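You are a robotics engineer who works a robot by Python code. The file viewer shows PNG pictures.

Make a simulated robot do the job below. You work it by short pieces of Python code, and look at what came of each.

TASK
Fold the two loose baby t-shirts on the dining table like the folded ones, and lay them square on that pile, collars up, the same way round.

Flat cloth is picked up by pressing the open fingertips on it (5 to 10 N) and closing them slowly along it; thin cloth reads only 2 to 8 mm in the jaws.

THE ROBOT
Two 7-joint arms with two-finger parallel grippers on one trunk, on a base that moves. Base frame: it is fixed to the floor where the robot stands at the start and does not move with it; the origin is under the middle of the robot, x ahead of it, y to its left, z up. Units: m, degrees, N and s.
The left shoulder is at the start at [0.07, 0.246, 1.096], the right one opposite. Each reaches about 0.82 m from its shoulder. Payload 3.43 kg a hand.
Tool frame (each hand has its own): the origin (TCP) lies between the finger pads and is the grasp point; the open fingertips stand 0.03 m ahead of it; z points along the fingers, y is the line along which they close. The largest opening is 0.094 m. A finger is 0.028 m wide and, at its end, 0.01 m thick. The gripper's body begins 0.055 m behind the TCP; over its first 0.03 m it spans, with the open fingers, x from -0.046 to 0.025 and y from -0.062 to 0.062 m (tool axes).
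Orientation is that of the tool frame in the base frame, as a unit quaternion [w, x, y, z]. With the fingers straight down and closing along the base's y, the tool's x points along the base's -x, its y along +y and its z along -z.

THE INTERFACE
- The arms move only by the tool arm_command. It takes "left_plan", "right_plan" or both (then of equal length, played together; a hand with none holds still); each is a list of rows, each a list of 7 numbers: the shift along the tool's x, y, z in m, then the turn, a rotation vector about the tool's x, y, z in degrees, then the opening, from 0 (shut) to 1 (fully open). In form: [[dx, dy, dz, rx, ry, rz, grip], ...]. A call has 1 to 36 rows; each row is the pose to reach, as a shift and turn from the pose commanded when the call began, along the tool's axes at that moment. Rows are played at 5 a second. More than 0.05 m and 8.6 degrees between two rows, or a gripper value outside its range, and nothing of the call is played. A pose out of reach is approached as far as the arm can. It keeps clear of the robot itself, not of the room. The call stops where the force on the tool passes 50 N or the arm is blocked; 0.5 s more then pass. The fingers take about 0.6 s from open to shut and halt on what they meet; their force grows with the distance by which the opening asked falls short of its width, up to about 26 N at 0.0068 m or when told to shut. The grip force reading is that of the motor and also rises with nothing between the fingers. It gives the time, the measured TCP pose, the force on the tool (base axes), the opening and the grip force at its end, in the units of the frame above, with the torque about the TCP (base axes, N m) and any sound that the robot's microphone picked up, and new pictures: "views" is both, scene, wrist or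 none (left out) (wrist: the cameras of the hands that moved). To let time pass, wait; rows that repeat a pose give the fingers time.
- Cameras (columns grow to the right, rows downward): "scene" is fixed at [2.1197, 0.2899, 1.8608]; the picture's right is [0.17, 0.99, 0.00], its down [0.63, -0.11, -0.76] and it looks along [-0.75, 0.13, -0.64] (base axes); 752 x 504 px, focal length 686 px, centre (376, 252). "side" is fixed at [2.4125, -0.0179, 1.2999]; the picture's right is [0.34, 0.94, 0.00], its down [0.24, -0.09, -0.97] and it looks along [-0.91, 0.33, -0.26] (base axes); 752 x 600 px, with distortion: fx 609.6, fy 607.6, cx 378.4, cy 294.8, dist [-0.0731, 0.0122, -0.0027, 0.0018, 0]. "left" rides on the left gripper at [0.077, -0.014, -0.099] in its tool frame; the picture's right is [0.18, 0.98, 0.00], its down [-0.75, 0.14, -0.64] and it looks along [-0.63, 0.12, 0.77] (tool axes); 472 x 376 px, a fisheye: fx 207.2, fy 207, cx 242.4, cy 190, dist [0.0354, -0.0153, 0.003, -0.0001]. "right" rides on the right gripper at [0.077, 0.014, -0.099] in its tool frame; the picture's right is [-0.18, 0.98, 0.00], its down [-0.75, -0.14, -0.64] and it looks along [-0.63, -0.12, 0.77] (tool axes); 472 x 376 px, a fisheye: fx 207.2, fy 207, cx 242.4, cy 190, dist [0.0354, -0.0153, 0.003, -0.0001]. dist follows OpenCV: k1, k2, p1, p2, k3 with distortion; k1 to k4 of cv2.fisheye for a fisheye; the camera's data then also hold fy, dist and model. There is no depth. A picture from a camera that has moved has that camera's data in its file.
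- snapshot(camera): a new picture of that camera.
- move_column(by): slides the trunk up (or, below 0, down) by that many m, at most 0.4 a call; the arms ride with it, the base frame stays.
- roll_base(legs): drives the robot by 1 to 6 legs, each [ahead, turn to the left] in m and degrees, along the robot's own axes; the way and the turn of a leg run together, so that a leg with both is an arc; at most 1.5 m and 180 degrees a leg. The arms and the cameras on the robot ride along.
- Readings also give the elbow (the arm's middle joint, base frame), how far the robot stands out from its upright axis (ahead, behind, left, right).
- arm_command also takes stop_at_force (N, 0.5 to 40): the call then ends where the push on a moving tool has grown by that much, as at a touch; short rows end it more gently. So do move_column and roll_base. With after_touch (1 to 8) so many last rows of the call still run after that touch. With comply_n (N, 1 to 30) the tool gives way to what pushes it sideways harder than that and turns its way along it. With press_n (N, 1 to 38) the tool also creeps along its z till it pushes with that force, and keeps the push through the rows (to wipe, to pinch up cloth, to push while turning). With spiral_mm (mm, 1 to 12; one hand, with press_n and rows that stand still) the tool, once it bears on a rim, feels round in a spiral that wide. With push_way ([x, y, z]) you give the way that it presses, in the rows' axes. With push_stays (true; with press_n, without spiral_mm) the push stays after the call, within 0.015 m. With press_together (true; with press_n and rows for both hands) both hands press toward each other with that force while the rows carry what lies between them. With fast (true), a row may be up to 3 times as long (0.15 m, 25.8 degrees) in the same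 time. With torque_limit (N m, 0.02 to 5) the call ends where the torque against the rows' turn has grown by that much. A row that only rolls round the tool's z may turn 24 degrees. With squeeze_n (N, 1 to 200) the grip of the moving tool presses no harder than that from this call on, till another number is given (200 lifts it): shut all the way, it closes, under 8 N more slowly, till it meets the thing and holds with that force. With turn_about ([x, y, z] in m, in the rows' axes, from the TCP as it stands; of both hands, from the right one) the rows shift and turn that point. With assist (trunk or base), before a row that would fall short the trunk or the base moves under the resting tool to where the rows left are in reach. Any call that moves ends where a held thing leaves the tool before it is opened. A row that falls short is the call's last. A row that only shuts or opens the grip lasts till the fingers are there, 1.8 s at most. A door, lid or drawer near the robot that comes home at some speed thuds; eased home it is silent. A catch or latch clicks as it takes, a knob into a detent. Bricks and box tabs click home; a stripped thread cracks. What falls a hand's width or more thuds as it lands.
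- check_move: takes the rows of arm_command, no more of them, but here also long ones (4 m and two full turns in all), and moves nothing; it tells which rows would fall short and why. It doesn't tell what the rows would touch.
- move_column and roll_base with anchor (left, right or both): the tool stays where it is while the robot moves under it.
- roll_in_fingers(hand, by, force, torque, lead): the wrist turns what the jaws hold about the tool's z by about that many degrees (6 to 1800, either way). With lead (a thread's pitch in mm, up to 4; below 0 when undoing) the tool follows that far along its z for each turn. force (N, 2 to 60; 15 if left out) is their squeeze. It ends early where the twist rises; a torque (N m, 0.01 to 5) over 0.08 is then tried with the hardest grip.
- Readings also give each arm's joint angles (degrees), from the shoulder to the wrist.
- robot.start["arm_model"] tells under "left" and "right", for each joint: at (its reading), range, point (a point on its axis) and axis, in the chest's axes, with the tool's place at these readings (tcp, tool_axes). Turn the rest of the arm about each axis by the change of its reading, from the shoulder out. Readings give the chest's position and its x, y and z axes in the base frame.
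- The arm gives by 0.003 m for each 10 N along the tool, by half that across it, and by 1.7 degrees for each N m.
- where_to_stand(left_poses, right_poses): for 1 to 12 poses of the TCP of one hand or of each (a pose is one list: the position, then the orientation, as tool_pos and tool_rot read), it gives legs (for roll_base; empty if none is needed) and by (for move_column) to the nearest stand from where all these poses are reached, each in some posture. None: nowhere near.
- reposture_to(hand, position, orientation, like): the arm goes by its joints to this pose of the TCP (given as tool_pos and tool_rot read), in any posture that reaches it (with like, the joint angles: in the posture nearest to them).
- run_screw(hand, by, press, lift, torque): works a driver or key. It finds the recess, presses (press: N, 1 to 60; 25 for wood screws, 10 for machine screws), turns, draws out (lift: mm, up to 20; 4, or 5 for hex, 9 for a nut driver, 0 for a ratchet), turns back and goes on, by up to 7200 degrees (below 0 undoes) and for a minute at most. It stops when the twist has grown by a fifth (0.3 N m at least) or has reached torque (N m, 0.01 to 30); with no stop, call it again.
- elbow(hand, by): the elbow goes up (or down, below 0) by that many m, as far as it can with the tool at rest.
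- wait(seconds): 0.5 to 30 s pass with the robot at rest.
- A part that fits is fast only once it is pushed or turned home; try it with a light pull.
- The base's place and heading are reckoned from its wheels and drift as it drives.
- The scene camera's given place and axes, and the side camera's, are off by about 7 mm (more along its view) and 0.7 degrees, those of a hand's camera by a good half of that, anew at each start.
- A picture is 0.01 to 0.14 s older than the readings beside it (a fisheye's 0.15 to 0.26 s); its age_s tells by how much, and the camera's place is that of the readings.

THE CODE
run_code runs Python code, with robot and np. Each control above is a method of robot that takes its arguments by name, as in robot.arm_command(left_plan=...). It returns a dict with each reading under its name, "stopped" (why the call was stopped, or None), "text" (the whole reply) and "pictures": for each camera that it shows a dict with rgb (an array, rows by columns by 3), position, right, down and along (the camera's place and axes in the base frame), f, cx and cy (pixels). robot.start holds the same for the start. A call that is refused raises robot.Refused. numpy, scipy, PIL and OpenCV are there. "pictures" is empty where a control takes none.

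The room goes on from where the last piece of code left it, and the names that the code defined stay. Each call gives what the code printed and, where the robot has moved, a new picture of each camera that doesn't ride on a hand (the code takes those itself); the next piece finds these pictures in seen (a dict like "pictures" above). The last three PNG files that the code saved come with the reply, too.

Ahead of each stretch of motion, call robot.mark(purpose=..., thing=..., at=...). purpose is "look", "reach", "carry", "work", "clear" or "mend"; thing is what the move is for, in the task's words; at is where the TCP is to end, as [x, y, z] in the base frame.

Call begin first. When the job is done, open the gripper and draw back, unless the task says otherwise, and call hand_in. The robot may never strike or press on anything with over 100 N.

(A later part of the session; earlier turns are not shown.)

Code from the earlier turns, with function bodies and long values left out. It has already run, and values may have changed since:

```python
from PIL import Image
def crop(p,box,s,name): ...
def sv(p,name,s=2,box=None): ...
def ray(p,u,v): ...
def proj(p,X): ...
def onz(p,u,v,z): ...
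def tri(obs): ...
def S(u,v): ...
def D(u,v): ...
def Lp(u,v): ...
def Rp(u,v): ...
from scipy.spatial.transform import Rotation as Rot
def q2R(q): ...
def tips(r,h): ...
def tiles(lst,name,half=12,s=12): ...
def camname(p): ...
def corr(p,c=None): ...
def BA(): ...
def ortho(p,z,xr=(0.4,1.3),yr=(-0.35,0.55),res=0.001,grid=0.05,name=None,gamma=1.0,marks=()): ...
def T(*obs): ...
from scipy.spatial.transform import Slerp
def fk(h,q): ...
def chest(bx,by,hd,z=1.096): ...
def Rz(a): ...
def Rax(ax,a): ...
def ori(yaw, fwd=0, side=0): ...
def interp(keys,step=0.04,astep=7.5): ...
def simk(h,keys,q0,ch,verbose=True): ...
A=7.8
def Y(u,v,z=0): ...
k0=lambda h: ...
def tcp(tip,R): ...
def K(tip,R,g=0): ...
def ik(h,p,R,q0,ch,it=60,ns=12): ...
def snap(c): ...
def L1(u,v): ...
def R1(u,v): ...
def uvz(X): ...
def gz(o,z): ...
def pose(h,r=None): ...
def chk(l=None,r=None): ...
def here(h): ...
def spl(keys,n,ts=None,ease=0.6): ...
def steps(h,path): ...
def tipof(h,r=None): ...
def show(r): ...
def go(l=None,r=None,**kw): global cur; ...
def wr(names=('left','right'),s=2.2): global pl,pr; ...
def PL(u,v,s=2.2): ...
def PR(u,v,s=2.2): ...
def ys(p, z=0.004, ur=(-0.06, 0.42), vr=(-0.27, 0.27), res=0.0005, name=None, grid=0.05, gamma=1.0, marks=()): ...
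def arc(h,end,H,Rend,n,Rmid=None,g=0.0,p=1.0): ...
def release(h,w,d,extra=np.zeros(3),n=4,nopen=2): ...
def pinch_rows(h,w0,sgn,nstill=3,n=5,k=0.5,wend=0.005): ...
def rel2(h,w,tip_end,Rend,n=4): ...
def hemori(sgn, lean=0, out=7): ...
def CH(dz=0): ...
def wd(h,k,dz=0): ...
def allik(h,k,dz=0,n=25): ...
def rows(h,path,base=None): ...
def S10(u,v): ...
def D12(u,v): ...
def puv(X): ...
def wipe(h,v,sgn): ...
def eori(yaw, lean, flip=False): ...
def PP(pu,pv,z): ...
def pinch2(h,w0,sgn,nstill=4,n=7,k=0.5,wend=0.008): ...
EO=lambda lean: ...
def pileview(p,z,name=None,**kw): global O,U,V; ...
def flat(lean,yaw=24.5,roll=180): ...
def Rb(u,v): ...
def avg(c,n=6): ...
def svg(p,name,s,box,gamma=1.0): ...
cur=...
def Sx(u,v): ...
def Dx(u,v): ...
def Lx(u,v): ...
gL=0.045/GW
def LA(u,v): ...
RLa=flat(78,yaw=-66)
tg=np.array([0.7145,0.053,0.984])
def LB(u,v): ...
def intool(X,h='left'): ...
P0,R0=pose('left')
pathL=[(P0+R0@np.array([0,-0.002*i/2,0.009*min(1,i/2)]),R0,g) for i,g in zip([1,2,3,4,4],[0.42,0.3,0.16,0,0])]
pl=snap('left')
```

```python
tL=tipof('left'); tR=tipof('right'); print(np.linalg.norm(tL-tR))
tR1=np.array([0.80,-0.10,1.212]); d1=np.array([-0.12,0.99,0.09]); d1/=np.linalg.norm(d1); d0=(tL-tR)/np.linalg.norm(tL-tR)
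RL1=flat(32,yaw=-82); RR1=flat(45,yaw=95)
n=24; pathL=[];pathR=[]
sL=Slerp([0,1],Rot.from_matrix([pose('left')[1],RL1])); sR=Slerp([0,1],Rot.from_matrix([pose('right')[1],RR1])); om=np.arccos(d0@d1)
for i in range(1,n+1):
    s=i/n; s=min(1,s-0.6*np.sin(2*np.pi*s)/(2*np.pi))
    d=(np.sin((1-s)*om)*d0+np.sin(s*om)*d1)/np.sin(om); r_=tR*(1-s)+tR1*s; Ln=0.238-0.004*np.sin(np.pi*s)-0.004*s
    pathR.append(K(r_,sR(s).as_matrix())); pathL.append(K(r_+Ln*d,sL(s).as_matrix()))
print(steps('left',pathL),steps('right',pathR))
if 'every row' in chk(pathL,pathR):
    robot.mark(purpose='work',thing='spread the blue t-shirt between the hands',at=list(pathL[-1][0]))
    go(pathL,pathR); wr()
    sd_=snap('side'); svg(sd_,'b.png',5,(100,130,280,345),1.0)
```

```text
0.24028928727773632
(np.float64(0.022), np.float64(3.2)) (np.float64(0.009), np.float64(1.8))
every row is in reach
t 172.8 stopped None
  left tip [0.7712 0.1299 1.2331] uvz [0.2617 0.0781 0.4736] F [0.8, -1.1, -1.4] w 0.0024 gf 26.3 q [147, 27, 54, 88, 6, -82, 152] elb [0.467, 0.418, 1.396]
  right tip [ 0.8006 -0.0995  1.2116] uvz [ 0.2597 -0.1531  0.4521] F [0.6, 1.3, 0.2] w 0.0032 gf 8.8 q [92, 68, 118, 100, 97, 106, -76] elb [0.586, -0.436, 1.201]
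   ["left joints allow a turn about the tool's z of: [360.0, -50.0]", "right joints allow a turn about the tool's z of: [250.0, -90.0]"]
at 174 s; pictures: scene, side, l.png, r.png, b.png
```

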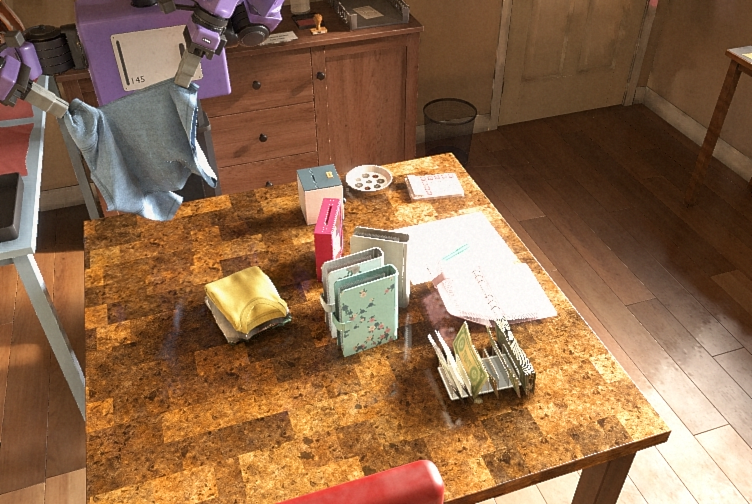

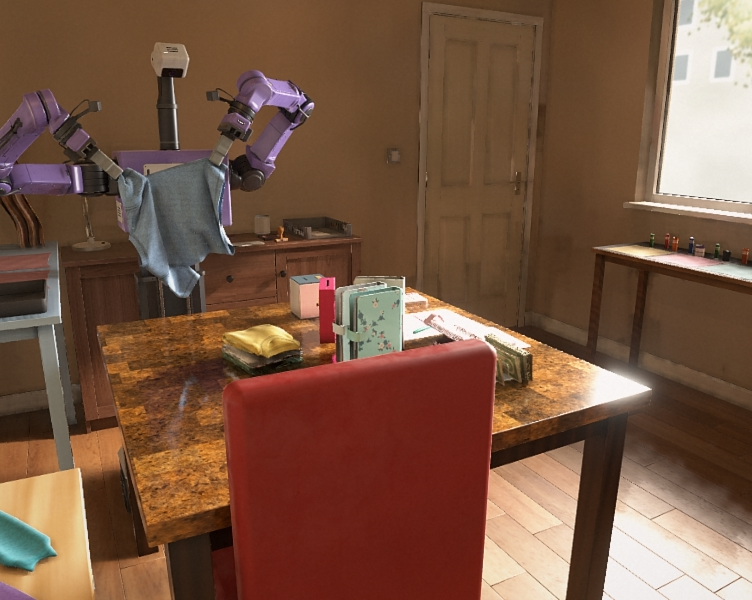

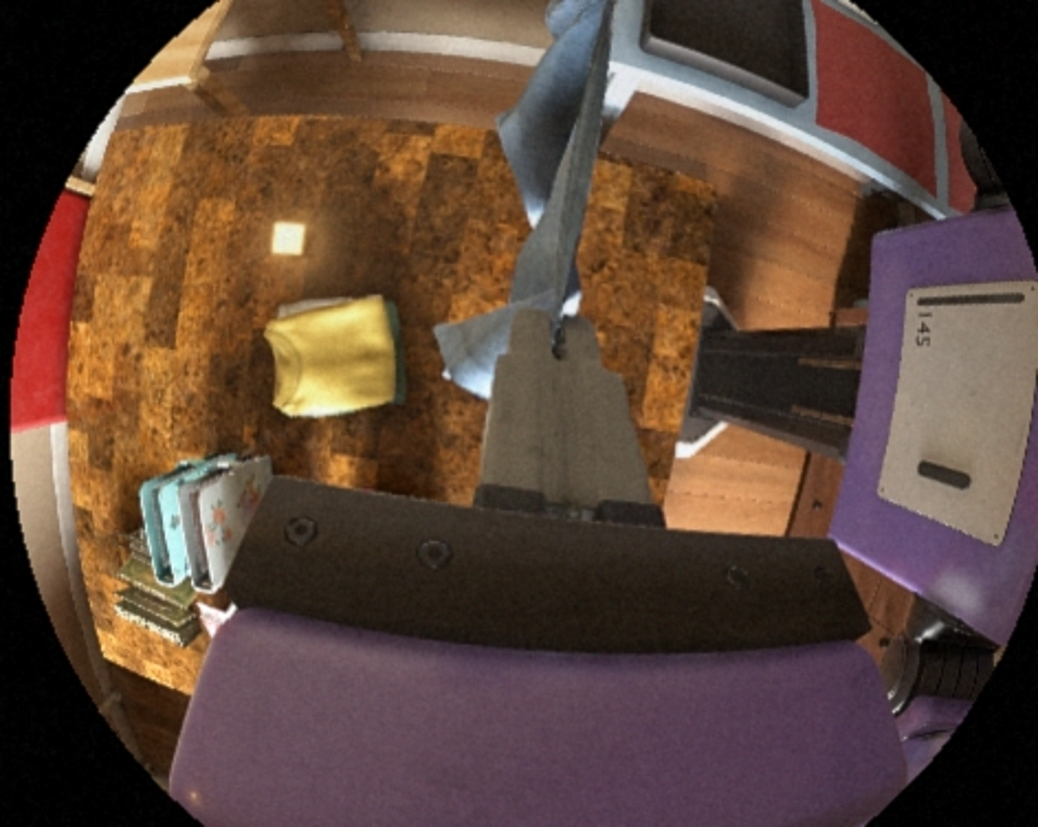

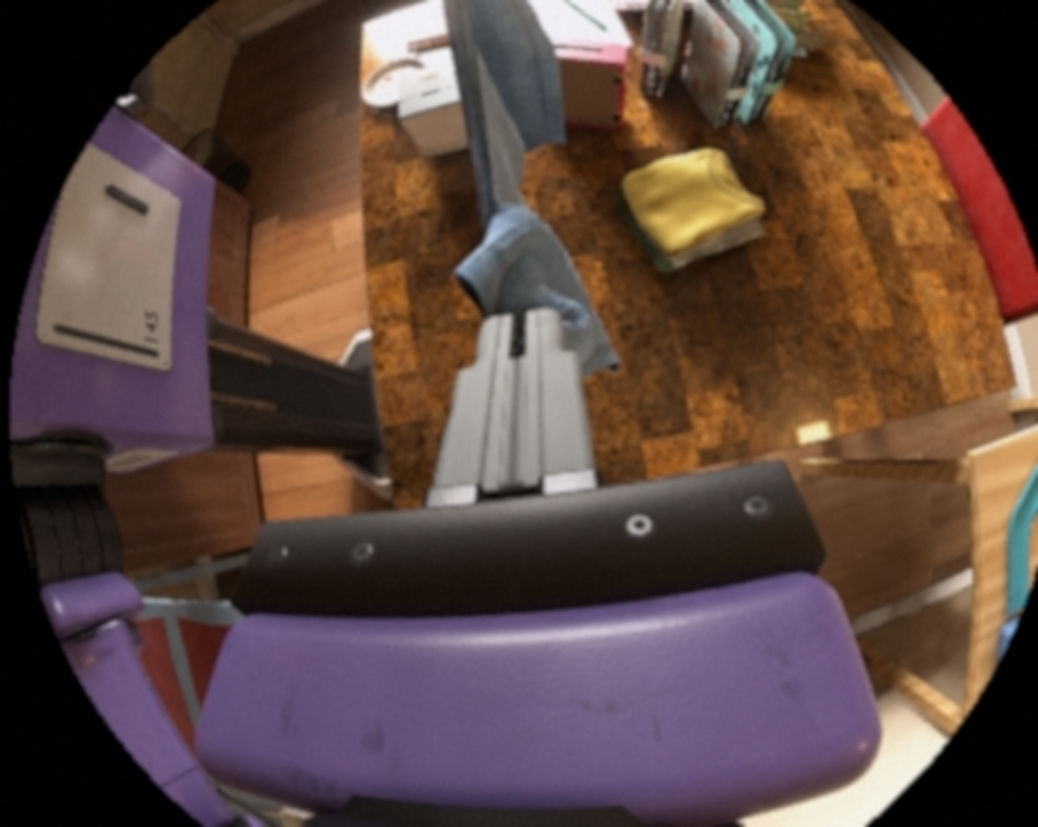

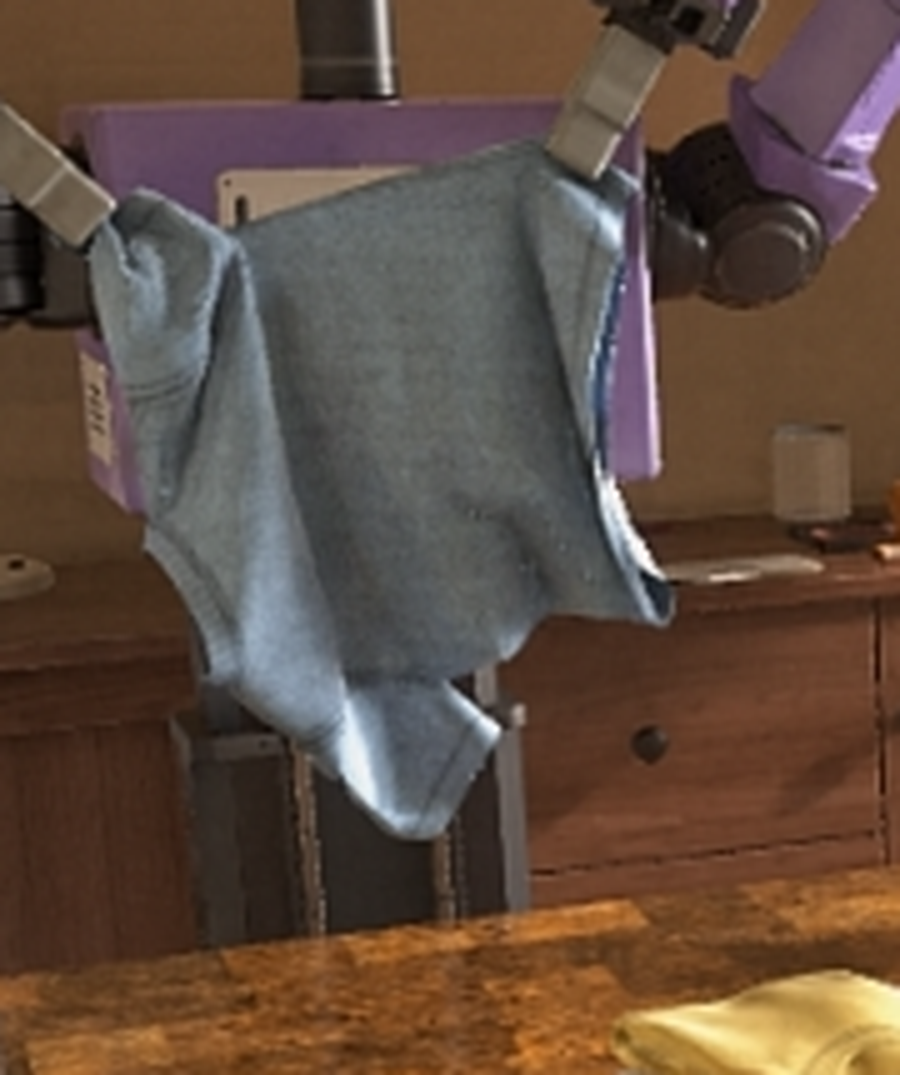

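```python
s_=snap('scene'); sd_=snap('side')
svg(s_,'a.png',7,(50,65,230,230),1.0); svg(sd_,'b.png',8,(108,145,245,305),0.9)
```

```text
at 174 s; pictures: a.png, b.png
```

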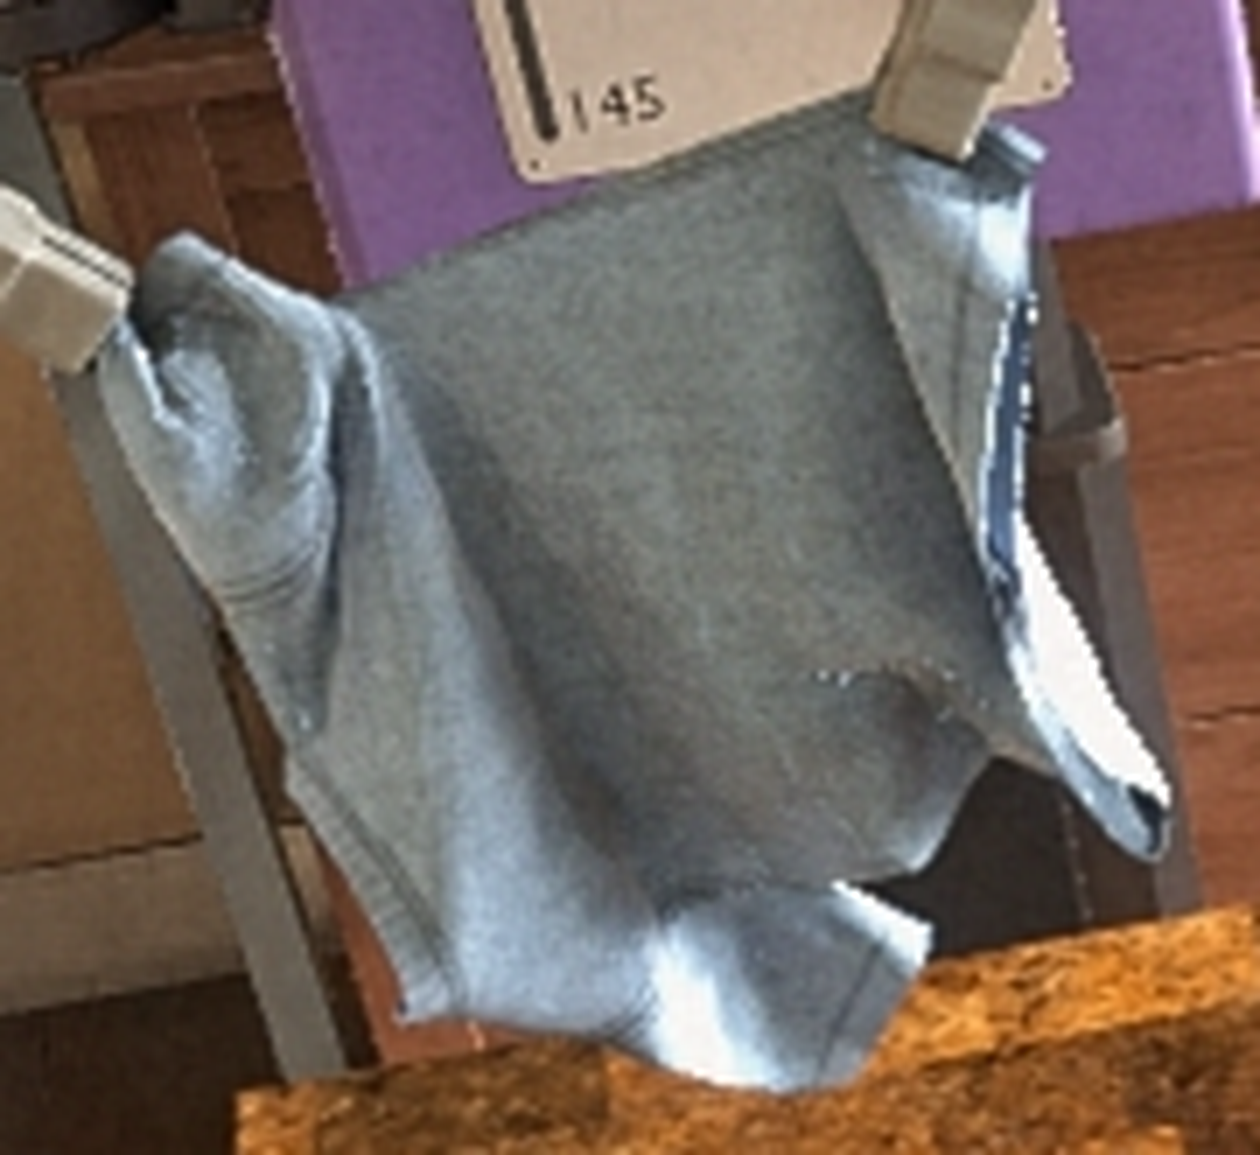

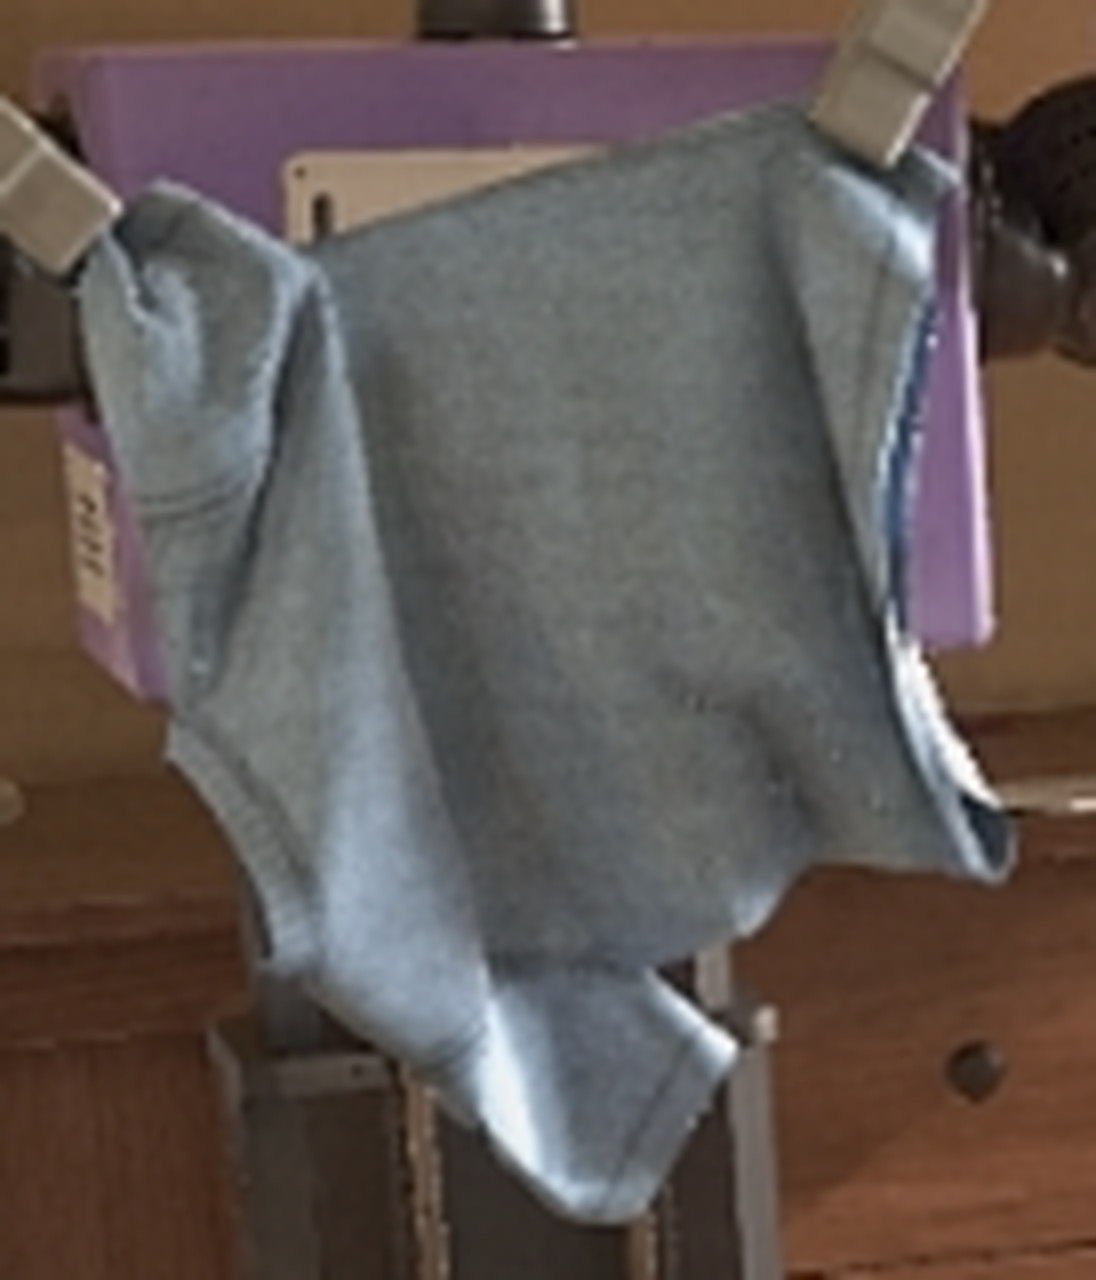

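```python
def Sx(u,v): return (s_,50+u/7,65+v/7)
def Dx(u,v): return (sd_,108+u/8,145+v/8)
B={}
for n,a,b in [('cuffA bot',(185,233),(160,180)),('pitA',(335,303),(310,255)),('hemA',(1040,150),(955,178)),('hemB',(1155,860),(995,882)),('pitB',(835,882),(650,968)),('cuffB bot',(933,935),(738,1045)),('cuffB top',(850,1082),(630,1215)),('collarA',(287,785),(167,752)),('collarB',(400,1022),(268,970)),('shA',(220,600),(140,512)),('shB',(620,1045),(445,1075))]:
    X,e=T(Sx(*a),Dx(*b)); B[n]=X; print(n,X.round(3),uvz(X),e)
for a,b in [('pitA','hemA'),('hemA','hemB'),('pitA','pitB'),('collarA','collarB'),('cuffB top','cuffB bot')]: print(a,b,np.linalg.norm(B[a]-B[b]).round(3))
```

```text
cuffA bot [ 0.773 -0.077  1.227] [ 0.2349 -0.1274  0.4675] [0.0012, 0.0012]
pitA [ 0.783 -0.037  1.205] [ 0.2509 -0.0891  0.4453] [0.0017, 0.0017]
hemA [0.761 0.166 1.223] [0.256  0.115  0.4631] [0.0007, 0.0007]
hemB [0.801 0.163 0.996] [0.296  0.1067 0.2363] [0.0005, 0.0005]
pitB [0.743 0.054 0.963] [0.2239 0.0062 0.2034] [0.0006, 0.0006]
cuffB bot [0.737 0.08  0.933] [0.2214 0.0336 0.1738] [0.0001, 0.0001]
cuffB top [0.736 0.041 0.876] [ 0.2146 -0.005   0.1166] [0.0008, 0.0008]
collarA [ 0.794 -0.091  1.052] [ 0.2542 -0.1438  0.2929] [0.0, 0.0]
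collarB [ 0.839 -0.067  0.99 ] [ 0.3017 -0.1259  0.2308] [0.0013, 0.0013]
shA [ 0.81  -0.09   1.128] [ 0.2704 -0.1449  0.369 ] [0.0018, 0.0018]
shB [ 0.795 -0.016  0.943] [ 0.2654 -0.0694  0.1833] [0.0001, 0.0001]
pitA hemA 0.205
hemA hemB 0.23
pitA pitB 0.261
collarA collarB 0.08
cuffB top cuffB bot 0.069
at 174 s; pictures: none, as the robot has not moved
```

```python
def hL(lean,tilt=0,yaw=0): return Rz(A+yaw)@Rax([0,1,0],-tilt)@flat(lean,yaw=-90)   # tilt>0: fingers lean away from me
def hR(lean,tilt=0,yaw=0): return Rz(A+yaw)@Rax([0,1,0],-tilt)@flat(lean,yaw=90)
kR=[K(Y(.46,-.14,.39),hR(42,25)),K(Y(.365,-.125,.345),hR(38,18)),K(Y(.315,-.112,.305),hR(35,12)),K(Y(.22,-.09,.225),hR(30,2)),K(Y(.13,-.072,.155),hR(24,-8)),K(Y(.058,-.065,.10),hR(20,-16))]
kL=[K(Y(.43,.087,.36),hL(36,25)),K(Y(.348,.105,.325),hL(36,18)),K(Y(.328,.115,.252),hL(38,14)),K(Y(.228,.137,.17),hL(38,10)),K(Y(.138,.154,.095),hL(38,8)),K(Y(.065,.159,.032),hL(38,5))]
print([round(float(np.linalg.norm((a[0]+0.03*a[1][:,2])-(b[0]+0.03*b[1][:,2]))),3) for a,b in zip(kL,kR)])
print([wd('left',k) for k in kL],[wd('right',k) for k in kR])
fR=[K(Y(.13,-.065,.10),hR(20,-25)),K(Y(.21,-.065,.025),hR(15,-40))]; fL=[K(Y(.10,.159,.045),hL(36,-15)),K(Y(.135,.159,.022),hL(34,-42))]
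chk(kL+fL,kR+fR)
q=simk('left',[here('left')]+kL+fL,cur['left_joint angles'],CH()); q=simk('right',[here('right')]+kR+fR,cur['right_joint angles'],CH())
```

```text
[0.231, 0.231, 0.233, 0.234, 0.234, 0.234]
[0.528, 0.461, 0.446, 0.366, 0.314, 0.301] [0.549, 0.463, 0.423, 0.353, 0.308, 0.29]
every row is in reach
l [0.924 0.178 1.141] err 0.000 [123.  25.  57.  76. -22. -50. 121.] elb [0.54 0.42 1.31] wr [0.84 0.28 1.28]
l [0.843 0.185 1.108] err 0.000 [128.  36.  53.  97. -26. -47. 129.] elb [0.5  0.47 1.32] wr [0.78 0.29 1.25]
l [0.824 0.193 1.034] err 0.000 [120.  40.  52. 100. -30. -42. 125.] elb [0.51 0.48 1.29] wr [0.77 0.3  1.18]
l [0.723 0.201 0.953] err 0.000 [121.  49.  41. 120. -46. -29. 128.] elb [0.47 0.52 1.27] wr [0.68 0.31 1.1 ]
l [0.633 0.206 0.878] err 0.000 [118.  54.  28. 131. -76. -15. 140.] elb [0.46 0.53 1.24] wr [0.6  0.32 1.03]
l [0.561 0.201 0.815] err 0.000 [  88.   68.   44.  134. -107.  -24.  157.] elb [0.4  0.56 1.16] wr [0.53 0.32 0.96]
l [0.604 0.206 0.828] err 0.000 [ 94.  57.  48. 120. -51. -41. 137.] elb [0.46 0.54 1.17] wr [0.63 0.32 0.98]
l [0.649 0.212 0.8  ] err 0.000 [ 89.  35.  45.  88.  -5. -71. 131.] elb [0.55 0.47 1.15] wr [0.74 0.33 0.92]
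r [ 0.991 -0.08   1.17 ] err 0.000 [ 100.   48.   93.   69.  102.   79. -102.] elb [ 0.66 -0.36  1.22] wr [ 0.95 -0.21  1.3 ]
r [ 0.896 -0.077  1.127] err 0.000 [102.  61.  89.  96.  98.  75. -83.] elb [ 0.61 -0.41  1.22] wr [ 0.87 -0.2   1.27]
r [ 0.847 -0.069  1.089] err 0.000 [102.  65.  85. 106.  95.  74. -75.] elb [ 0.6  -0.42  1.21] wr [ 0.83 -0.18  1.24]
r [ 0.754 -0.057  1.01 ] err 0.000 [ 99.  69.  79. 123.  89.  72. -60.] elb [ 0.59 -0.44  1.2 ] wr [ 0.76 -0.15  1.17]
r [ 0.667 -0.048  0.942] err 0.000 [ 94.  67.  73. 133.  80.  71. -46.] elb [ 0.59 -0.43  1.18] wr [ 0.7  -0.12  1.11]
r [ 0.598 -0.049  0.887] err 0.000 [ 87.  64.  67. 136.  74.  69. -37.] elb [ 0.6  -0.42  1.16] wr [ 0.66 -0.11  1.06]
r [ 0.673 -0.038  0.885] err 0.000 [ 87.  54.  71. 115.  90.  77. -55.] elb [ 0.64 -0.39  1.16] wr [ 0.76 -0.09  1.05]
r [ 0.759 -0.024  0.807] err 0.000 [ 77.  29.  68.  70.  98.  98. -82.] elb [ 0.69 -0.27  1.11] wr [ 0.88 -0.06  0.95]
at 174 s; pictures: scene, side
```

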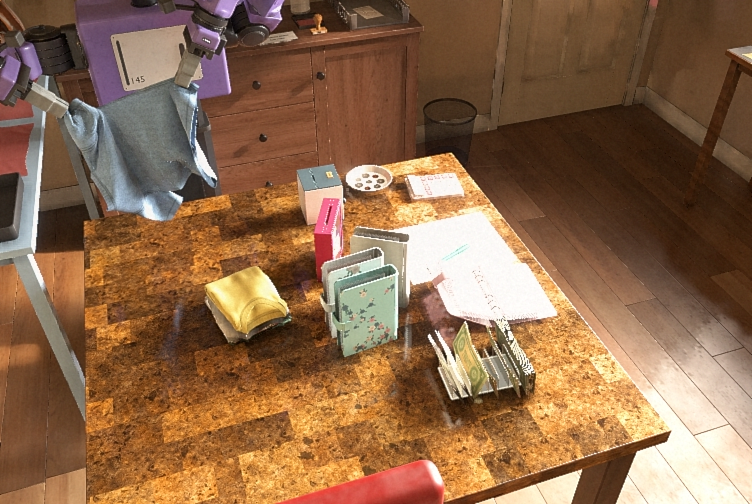

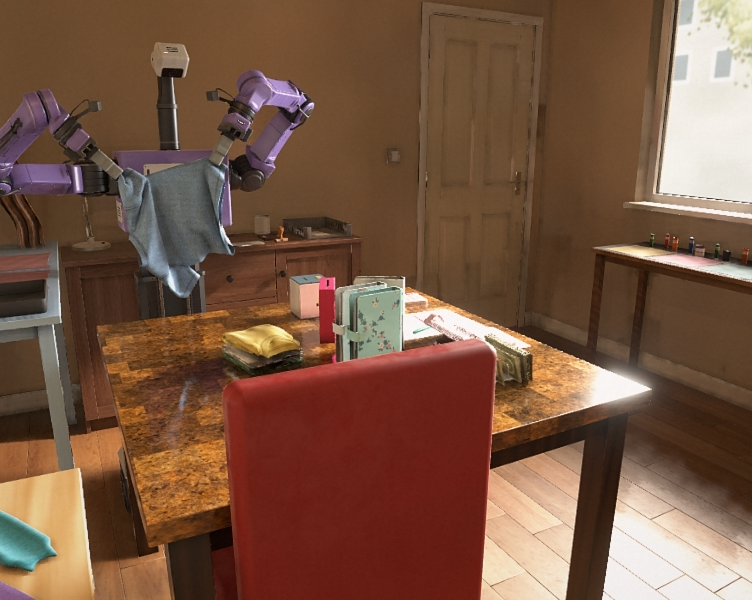

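```python
kR[0]=K(Y(.46,-.145,.405),hR(42,25)); kL[0]=K(Y(.43,.08,.365),hL(36,25))
pathL=spl([here('left'),kL[0]],16,ease=0.8); pathR=spl([here('right'),kR[0]],16,ease=0.8)
print(steps('left',pathL),steps('right',pathR))
if 'every row' in chk(pathL,pathR):
    robot.mark(purpose='carry',thing='lay the blue t-shirt flat on the table, back up',at=list(kR[-1][0]))
    go(pathL,pathR); wr(('left',))
    s_=snap('scene'); sd_=snap('side'); svg(s_,'a.png',5.5,(40,110,250,330),1.0); svg(sd_,'b.png',5.5,(100,180,280,390),0.9)
```

```text
(np.float64(0.022), np.float64(2.8)) (np.float64(0.022), np.float64(2.8))
every row is in reach
t 177.3 stopped None
  left tip [0.9373 0.1549 1.1248] uvz [0.4297 0.0803 0.3653] F [1.6, -0.1, -0.5] w 0.0024 gf 26.0 q [125, 23, 54, 76, -17, -49, 120] elb [0.542, 0.413, 1.325]
  right tip [ 0.9987 -0.0645  1.1648] uvz [ 0.4607 -0.1454  0.4053] F [0.4, 0.4, -0.3] w 0.0032 gf 9.4 q [91, 45, 112, 67, 86, 89, -102] elb [0.663, -0.35, 1.196]
   ["left joints allow a turn about the tool's z of: [320.0, -90.0]", "right joints allow a turn about the tool's z of: [270.0, -70.0]"]
at 178 s; pictures: scene, side, l.png, a.png, b.png
```

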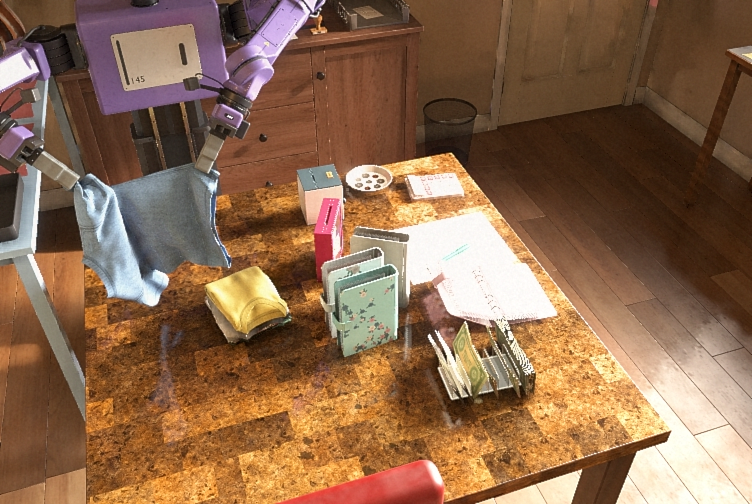

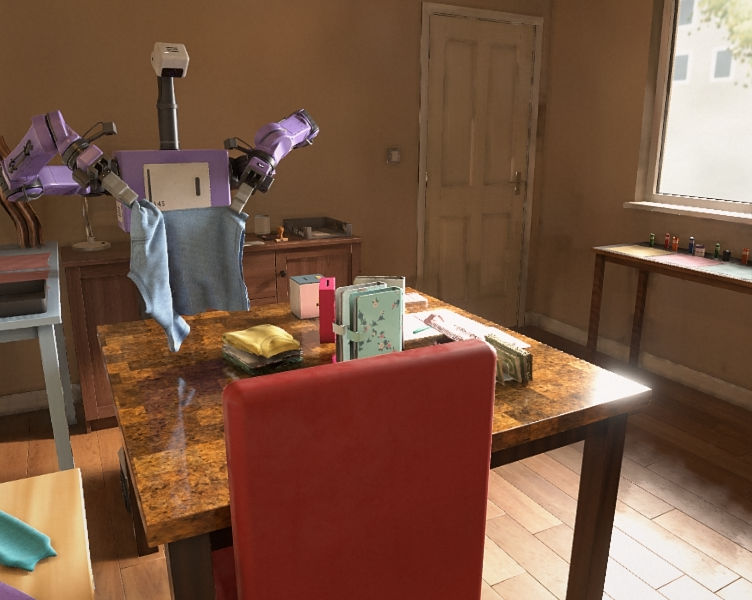

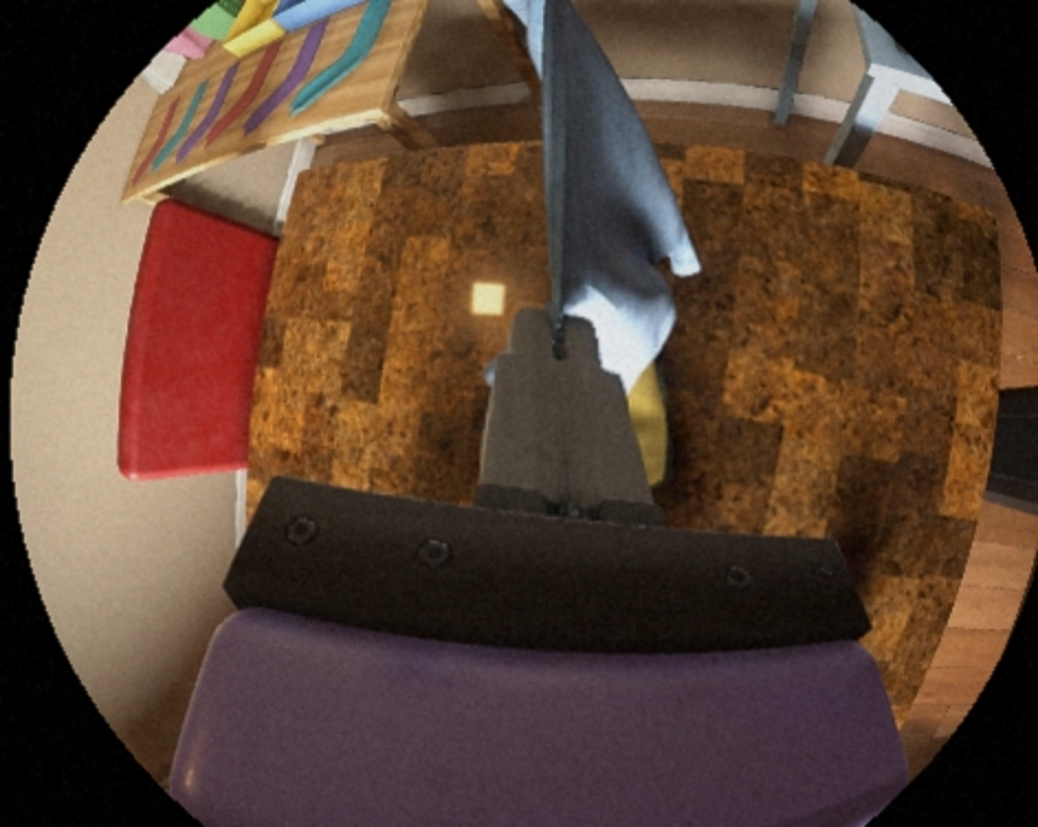

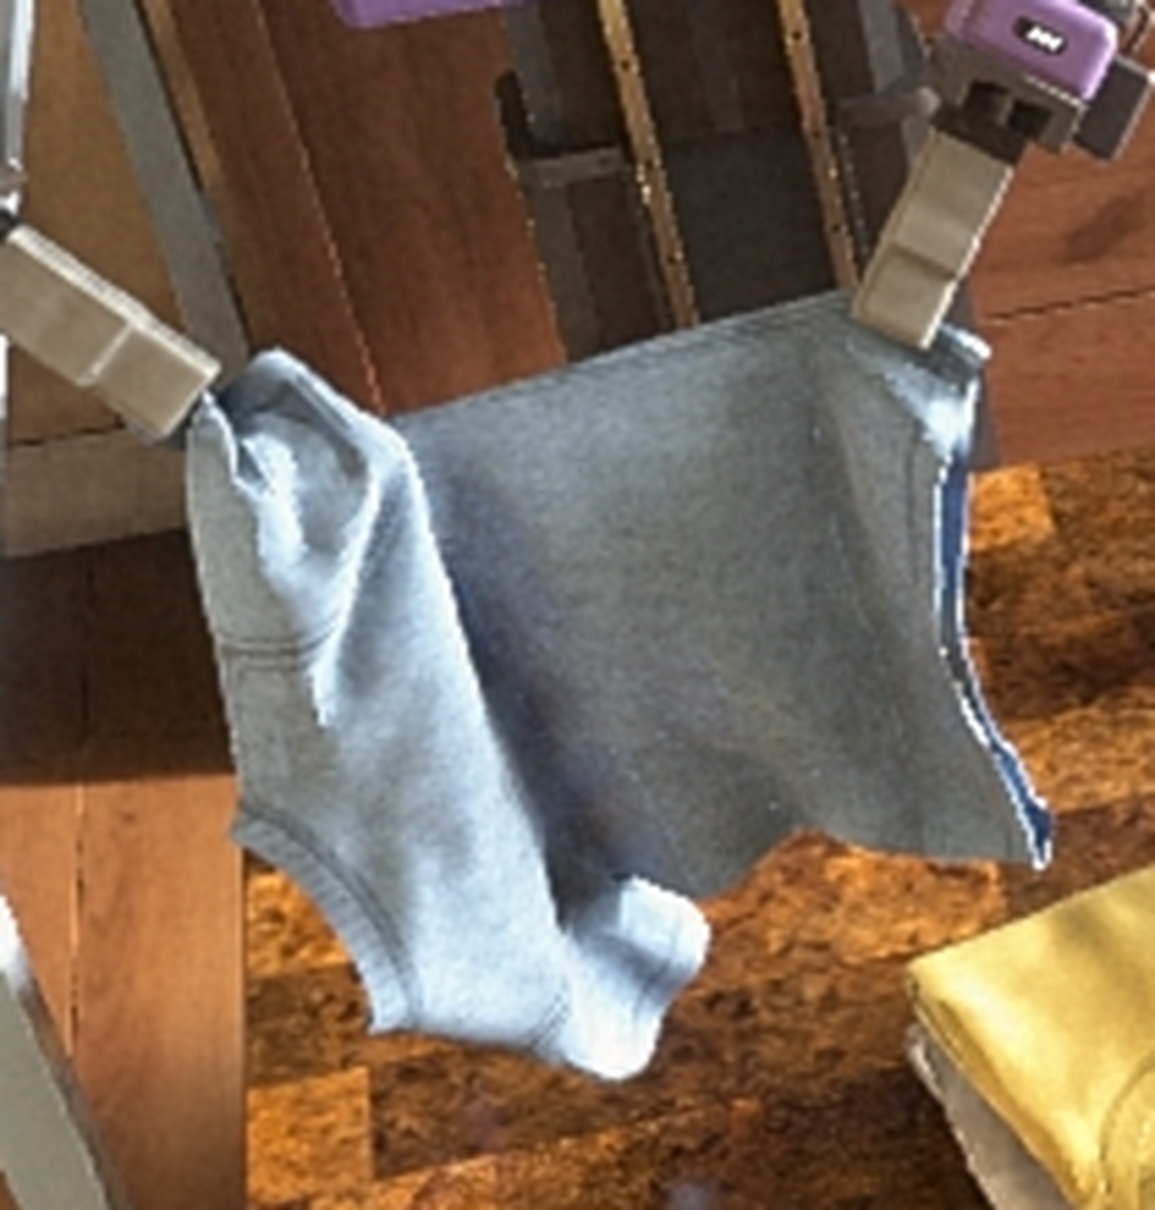

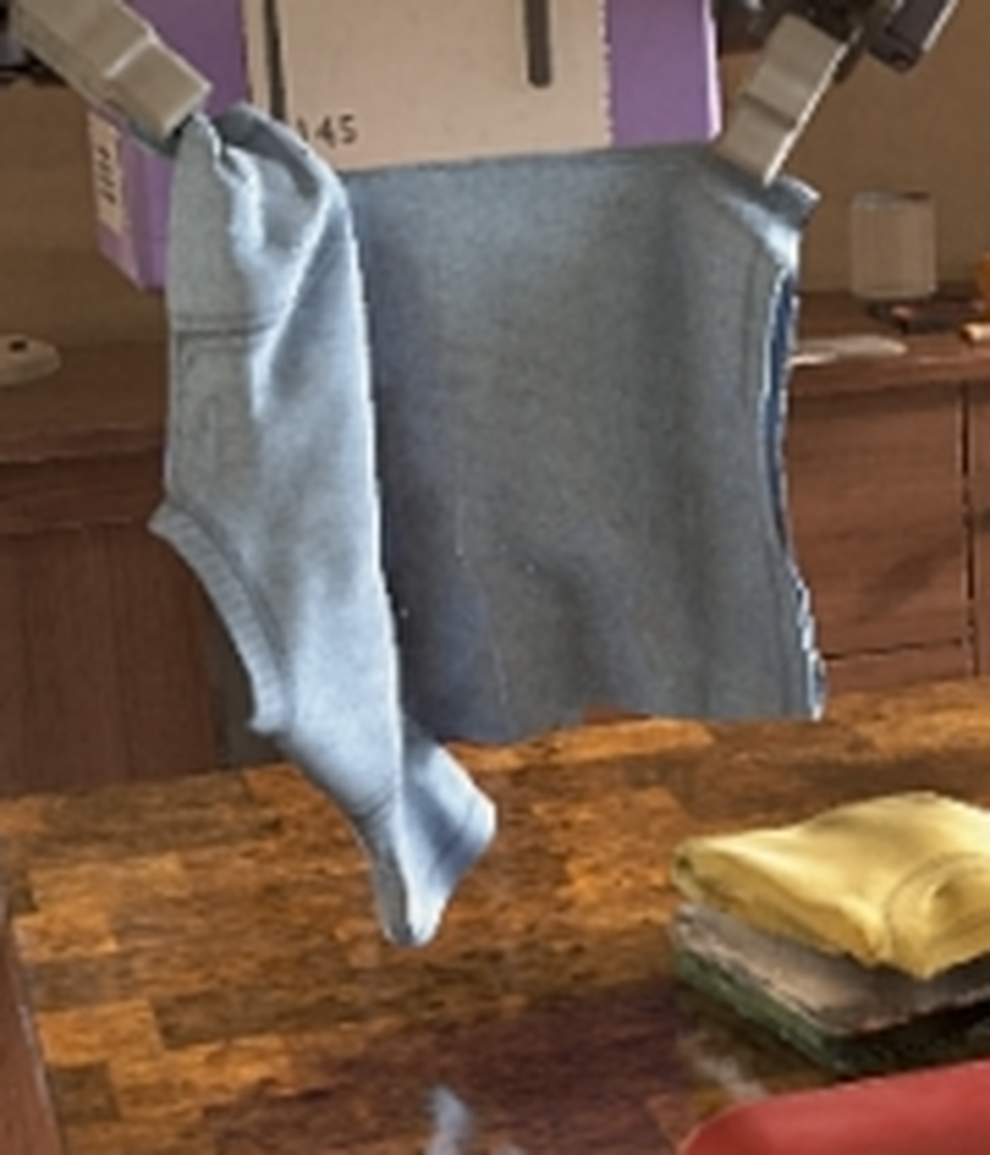

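```python
import inspect,time
ps=snap('scene'); pd=snap('side'); wr(())
a=Image.fromarray(ps['rgb']).resize((1128,756),Image.LANCZOS); a.save('s.png')
b=Image.fromarray(pd['rgb']).resize((1128,900),Image.LANCZOS); b.save('d.png')
Image.fromarray(np.hstack([pl['rgb'],pr['rgb']])).resize((1700,677),Image.LANCZOS).save('w.png')
for h in('left','right'): print(h,uvz(tipof(h)),cur[h+'_opening'] if h+'_opening' in cur else None)
print([k for k in cur.keys()])
for k in kR: print('R',uvz(k[0]+0.03*k[1][:,2]),np.round(k[1][:,2],2),np.round(k[1][:,1],2))
for k in kL: print('L',uvz(k[0]+0.03*k[1][:,2]),np.round(k[1][:,2],2),np.round(k[1][:,1],2))
for k in fR: print('fR',uvz(k[0]+0.03*k[1][:,2]),np.round(k[1][:,2],2),np.round(k[1][:,1],2))
for k in fL: print('fL',uvz(k[0]+0.03*k[1][:,2]),np.round(k[1][:,2],2),np.round(k[1][:,1],2))
```

```text
left [0.4297 0.0803 0.3653] None
right [ 0.4607 -0.1454  0.4053] None
['stopped', 'text', 'clock', 'left_tool_pos', 'left_tool_rot', 'left_contact_force', 'left_ft_torque', 'left_grip_width', 'left_grasp_force', 'left_joint angles', 'left_elbow', 'right_tool_pos', 'right_tool_rot', 'right_contact_force', 'right_ft_torque', 'right_grip_width', 'right_grasp_force', 'right_joint angles', 'right_elbow', "left joints allow a turn about the tool's z of", "right joints allow a turn about the tool's z of", 'trunk travel left (down, up)', 'robot x, y, heading', 'stands out', 'chest position', 'chest axes', 'pictures']
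R [ 0.46  -0.145  0.405] [ 0.22  0.71 -0.67] [0.9  0.12 0.42]
R [ 0.365 -0.125  0.345] [ 0.16  0.64 -0.75] [0.94 0.13 0.31]
R [ 0.315 -0.112  0.305] [ 0.09  0.59 -0.8 ] [0.97 0.13 0.21]
R [ 0.22  -0.09   0.225] [-0.04  0.5  -0.87] [0.99 0.14 0.03]
R [ 0.13  -0.072  0.155] [-0.18  0.39 -0.9 ] [ 0.98  0.13 -0.14]
R [ 0.058 -0.065  0.1  ] [-0.3  0.3 -0.9] [ 0.95  0.13 -0.28]
L [0.43  0.08  0.365] [ 0.42 -0.54 -0.73] [-0.9  -0.12 -0.42]
L [0.348 0.105 0.325] [ 0.33 -0.55 -0.77] [-0.94 -0.13 -0.31]
L [0.328 0.115 0.252] [ 0.27 -0.58 -0.76] [-0.96 -0.13 -0.24]
L [0.228 0.137 0.17 ] [ 0.22 -0.59 -0.78] [-0.98 -0.13 -0.17]
L [0.138 0.154 0.095] [ 0.19 -0.6  -0.78] [-0.98 -0.13 -0.14]
L [0.065 0.159 0.032] [ 0.15 -0.6  -0.79] [-0.99 -0.14 -0.09]
fR [ 0.13  -0.065  0.1  ] [-0.44  0.28 -0.85] [ 0.9   0.12 -0.42]
fR [ 0.21  -0.065  0.025] [-0.65  0.17 -0.74] [ 0.76  0.1  -0.64]
fL [0.1   0.159 0.045] [-0.13 -0.61 -0.78] [-0.96 -0.13  0.26]
fL [0.135 0.159 0.022] [-0.47 -0.63 -0.62] [-0.74 -0.1   0.67]
at 178 s; pictures: s.png, d.png, w.png
```

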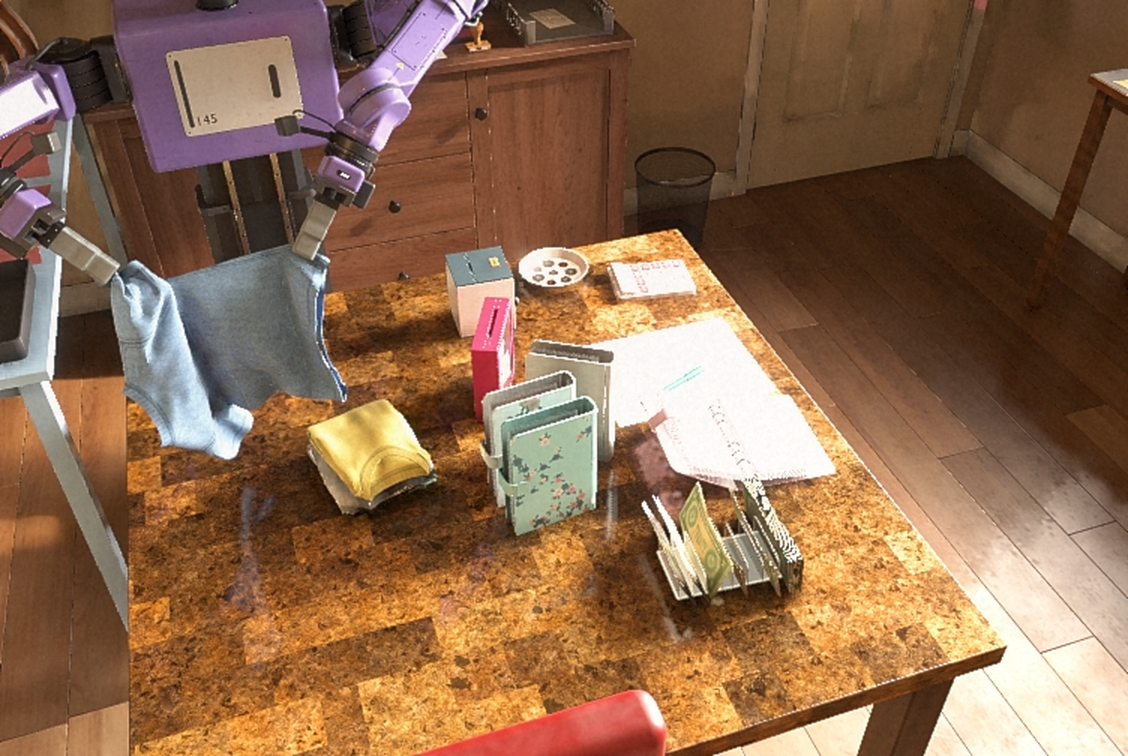

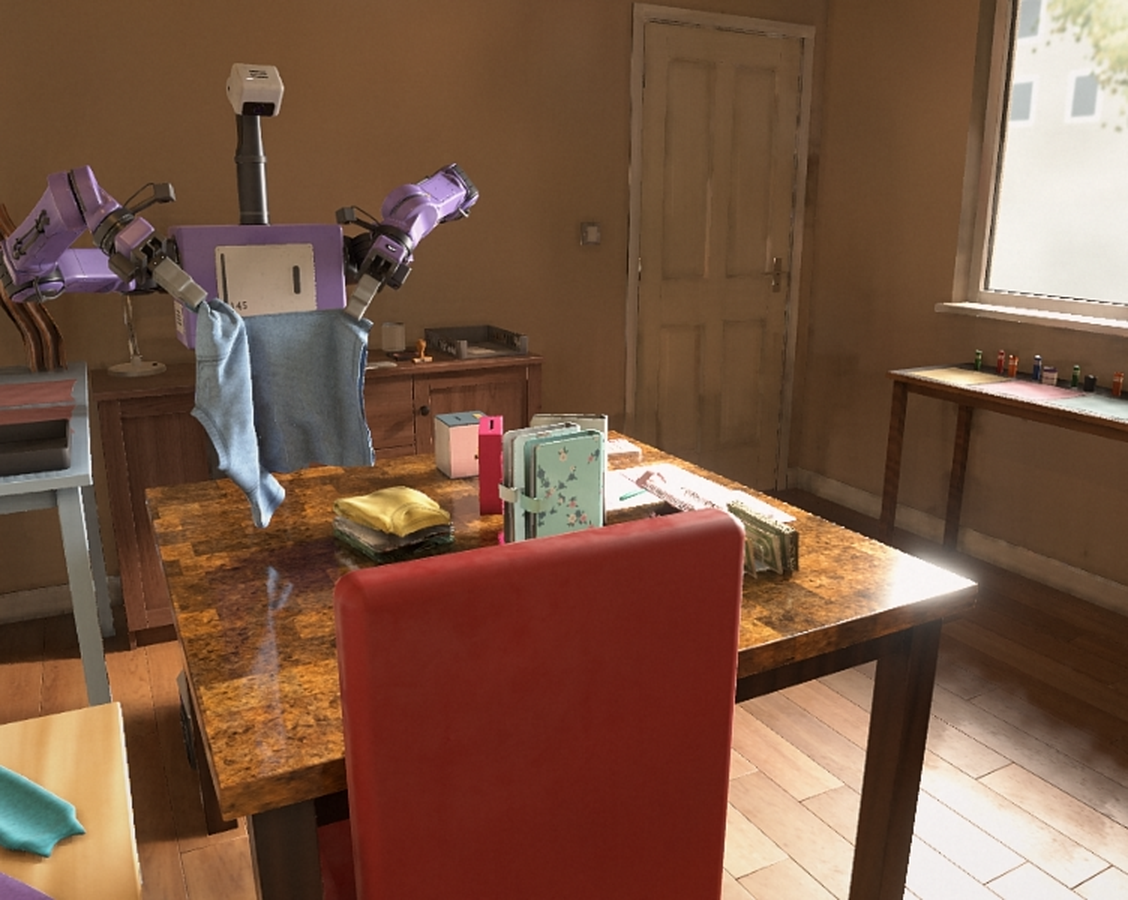

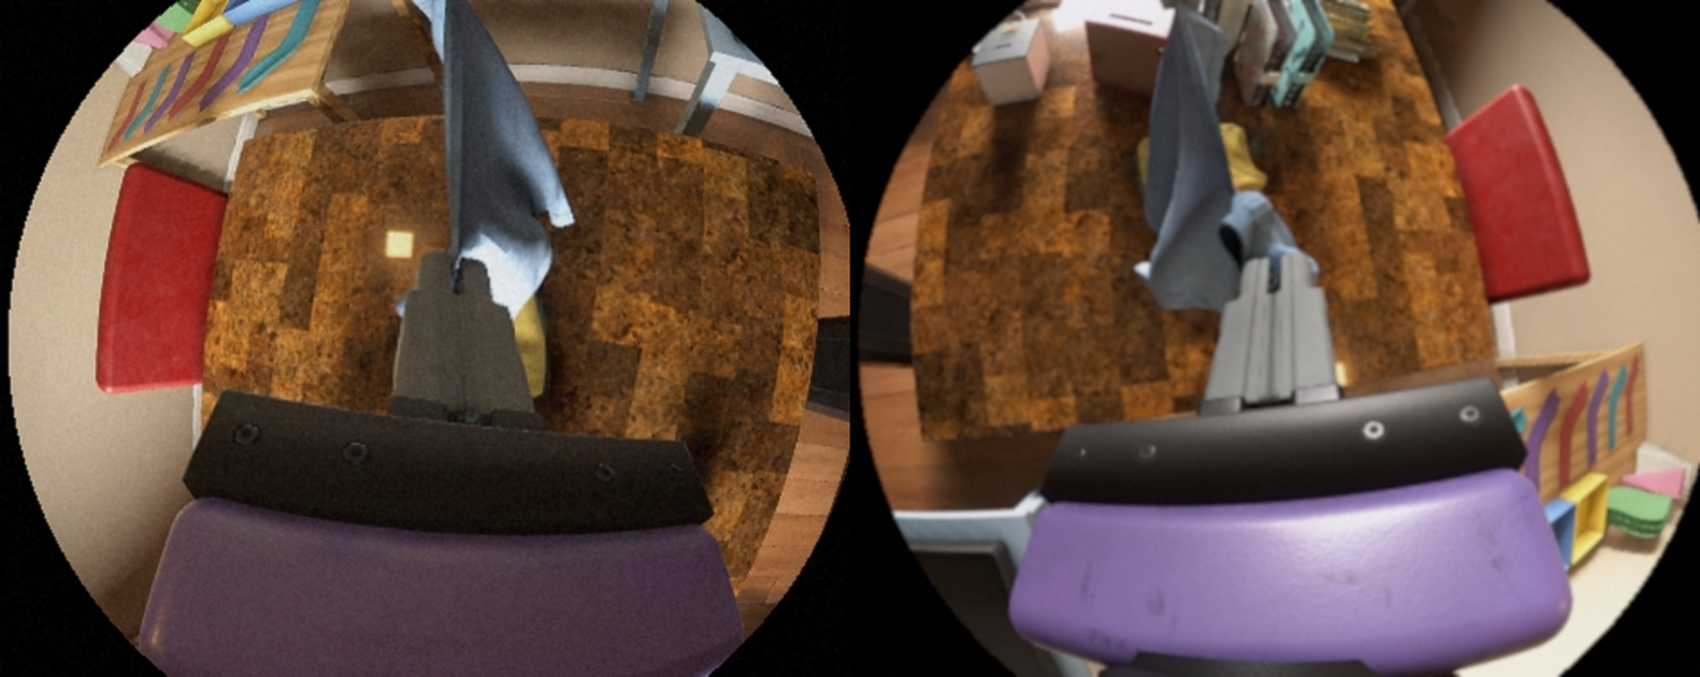

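```python
svg(ps,'s.png',5,(50,140,310,360),0.9)
svg(pd,'d.png',5,(100,180,320,400),0.8)
a=Image.fromarray(pl['rgb']).crop((190,0,350,230)).resize((720,1035),Image.LANCZOS)
b=Image.fromarray(pr['rgb']).crop((130,0,290,230)).resize((720,1035),Image.LANCZOS)
Image.fromarray(np.hstack([np.array(a),np.array(b)])).save('w.png')
```

```text
at 178 s; pictures: s.png, d.png, w.png
```

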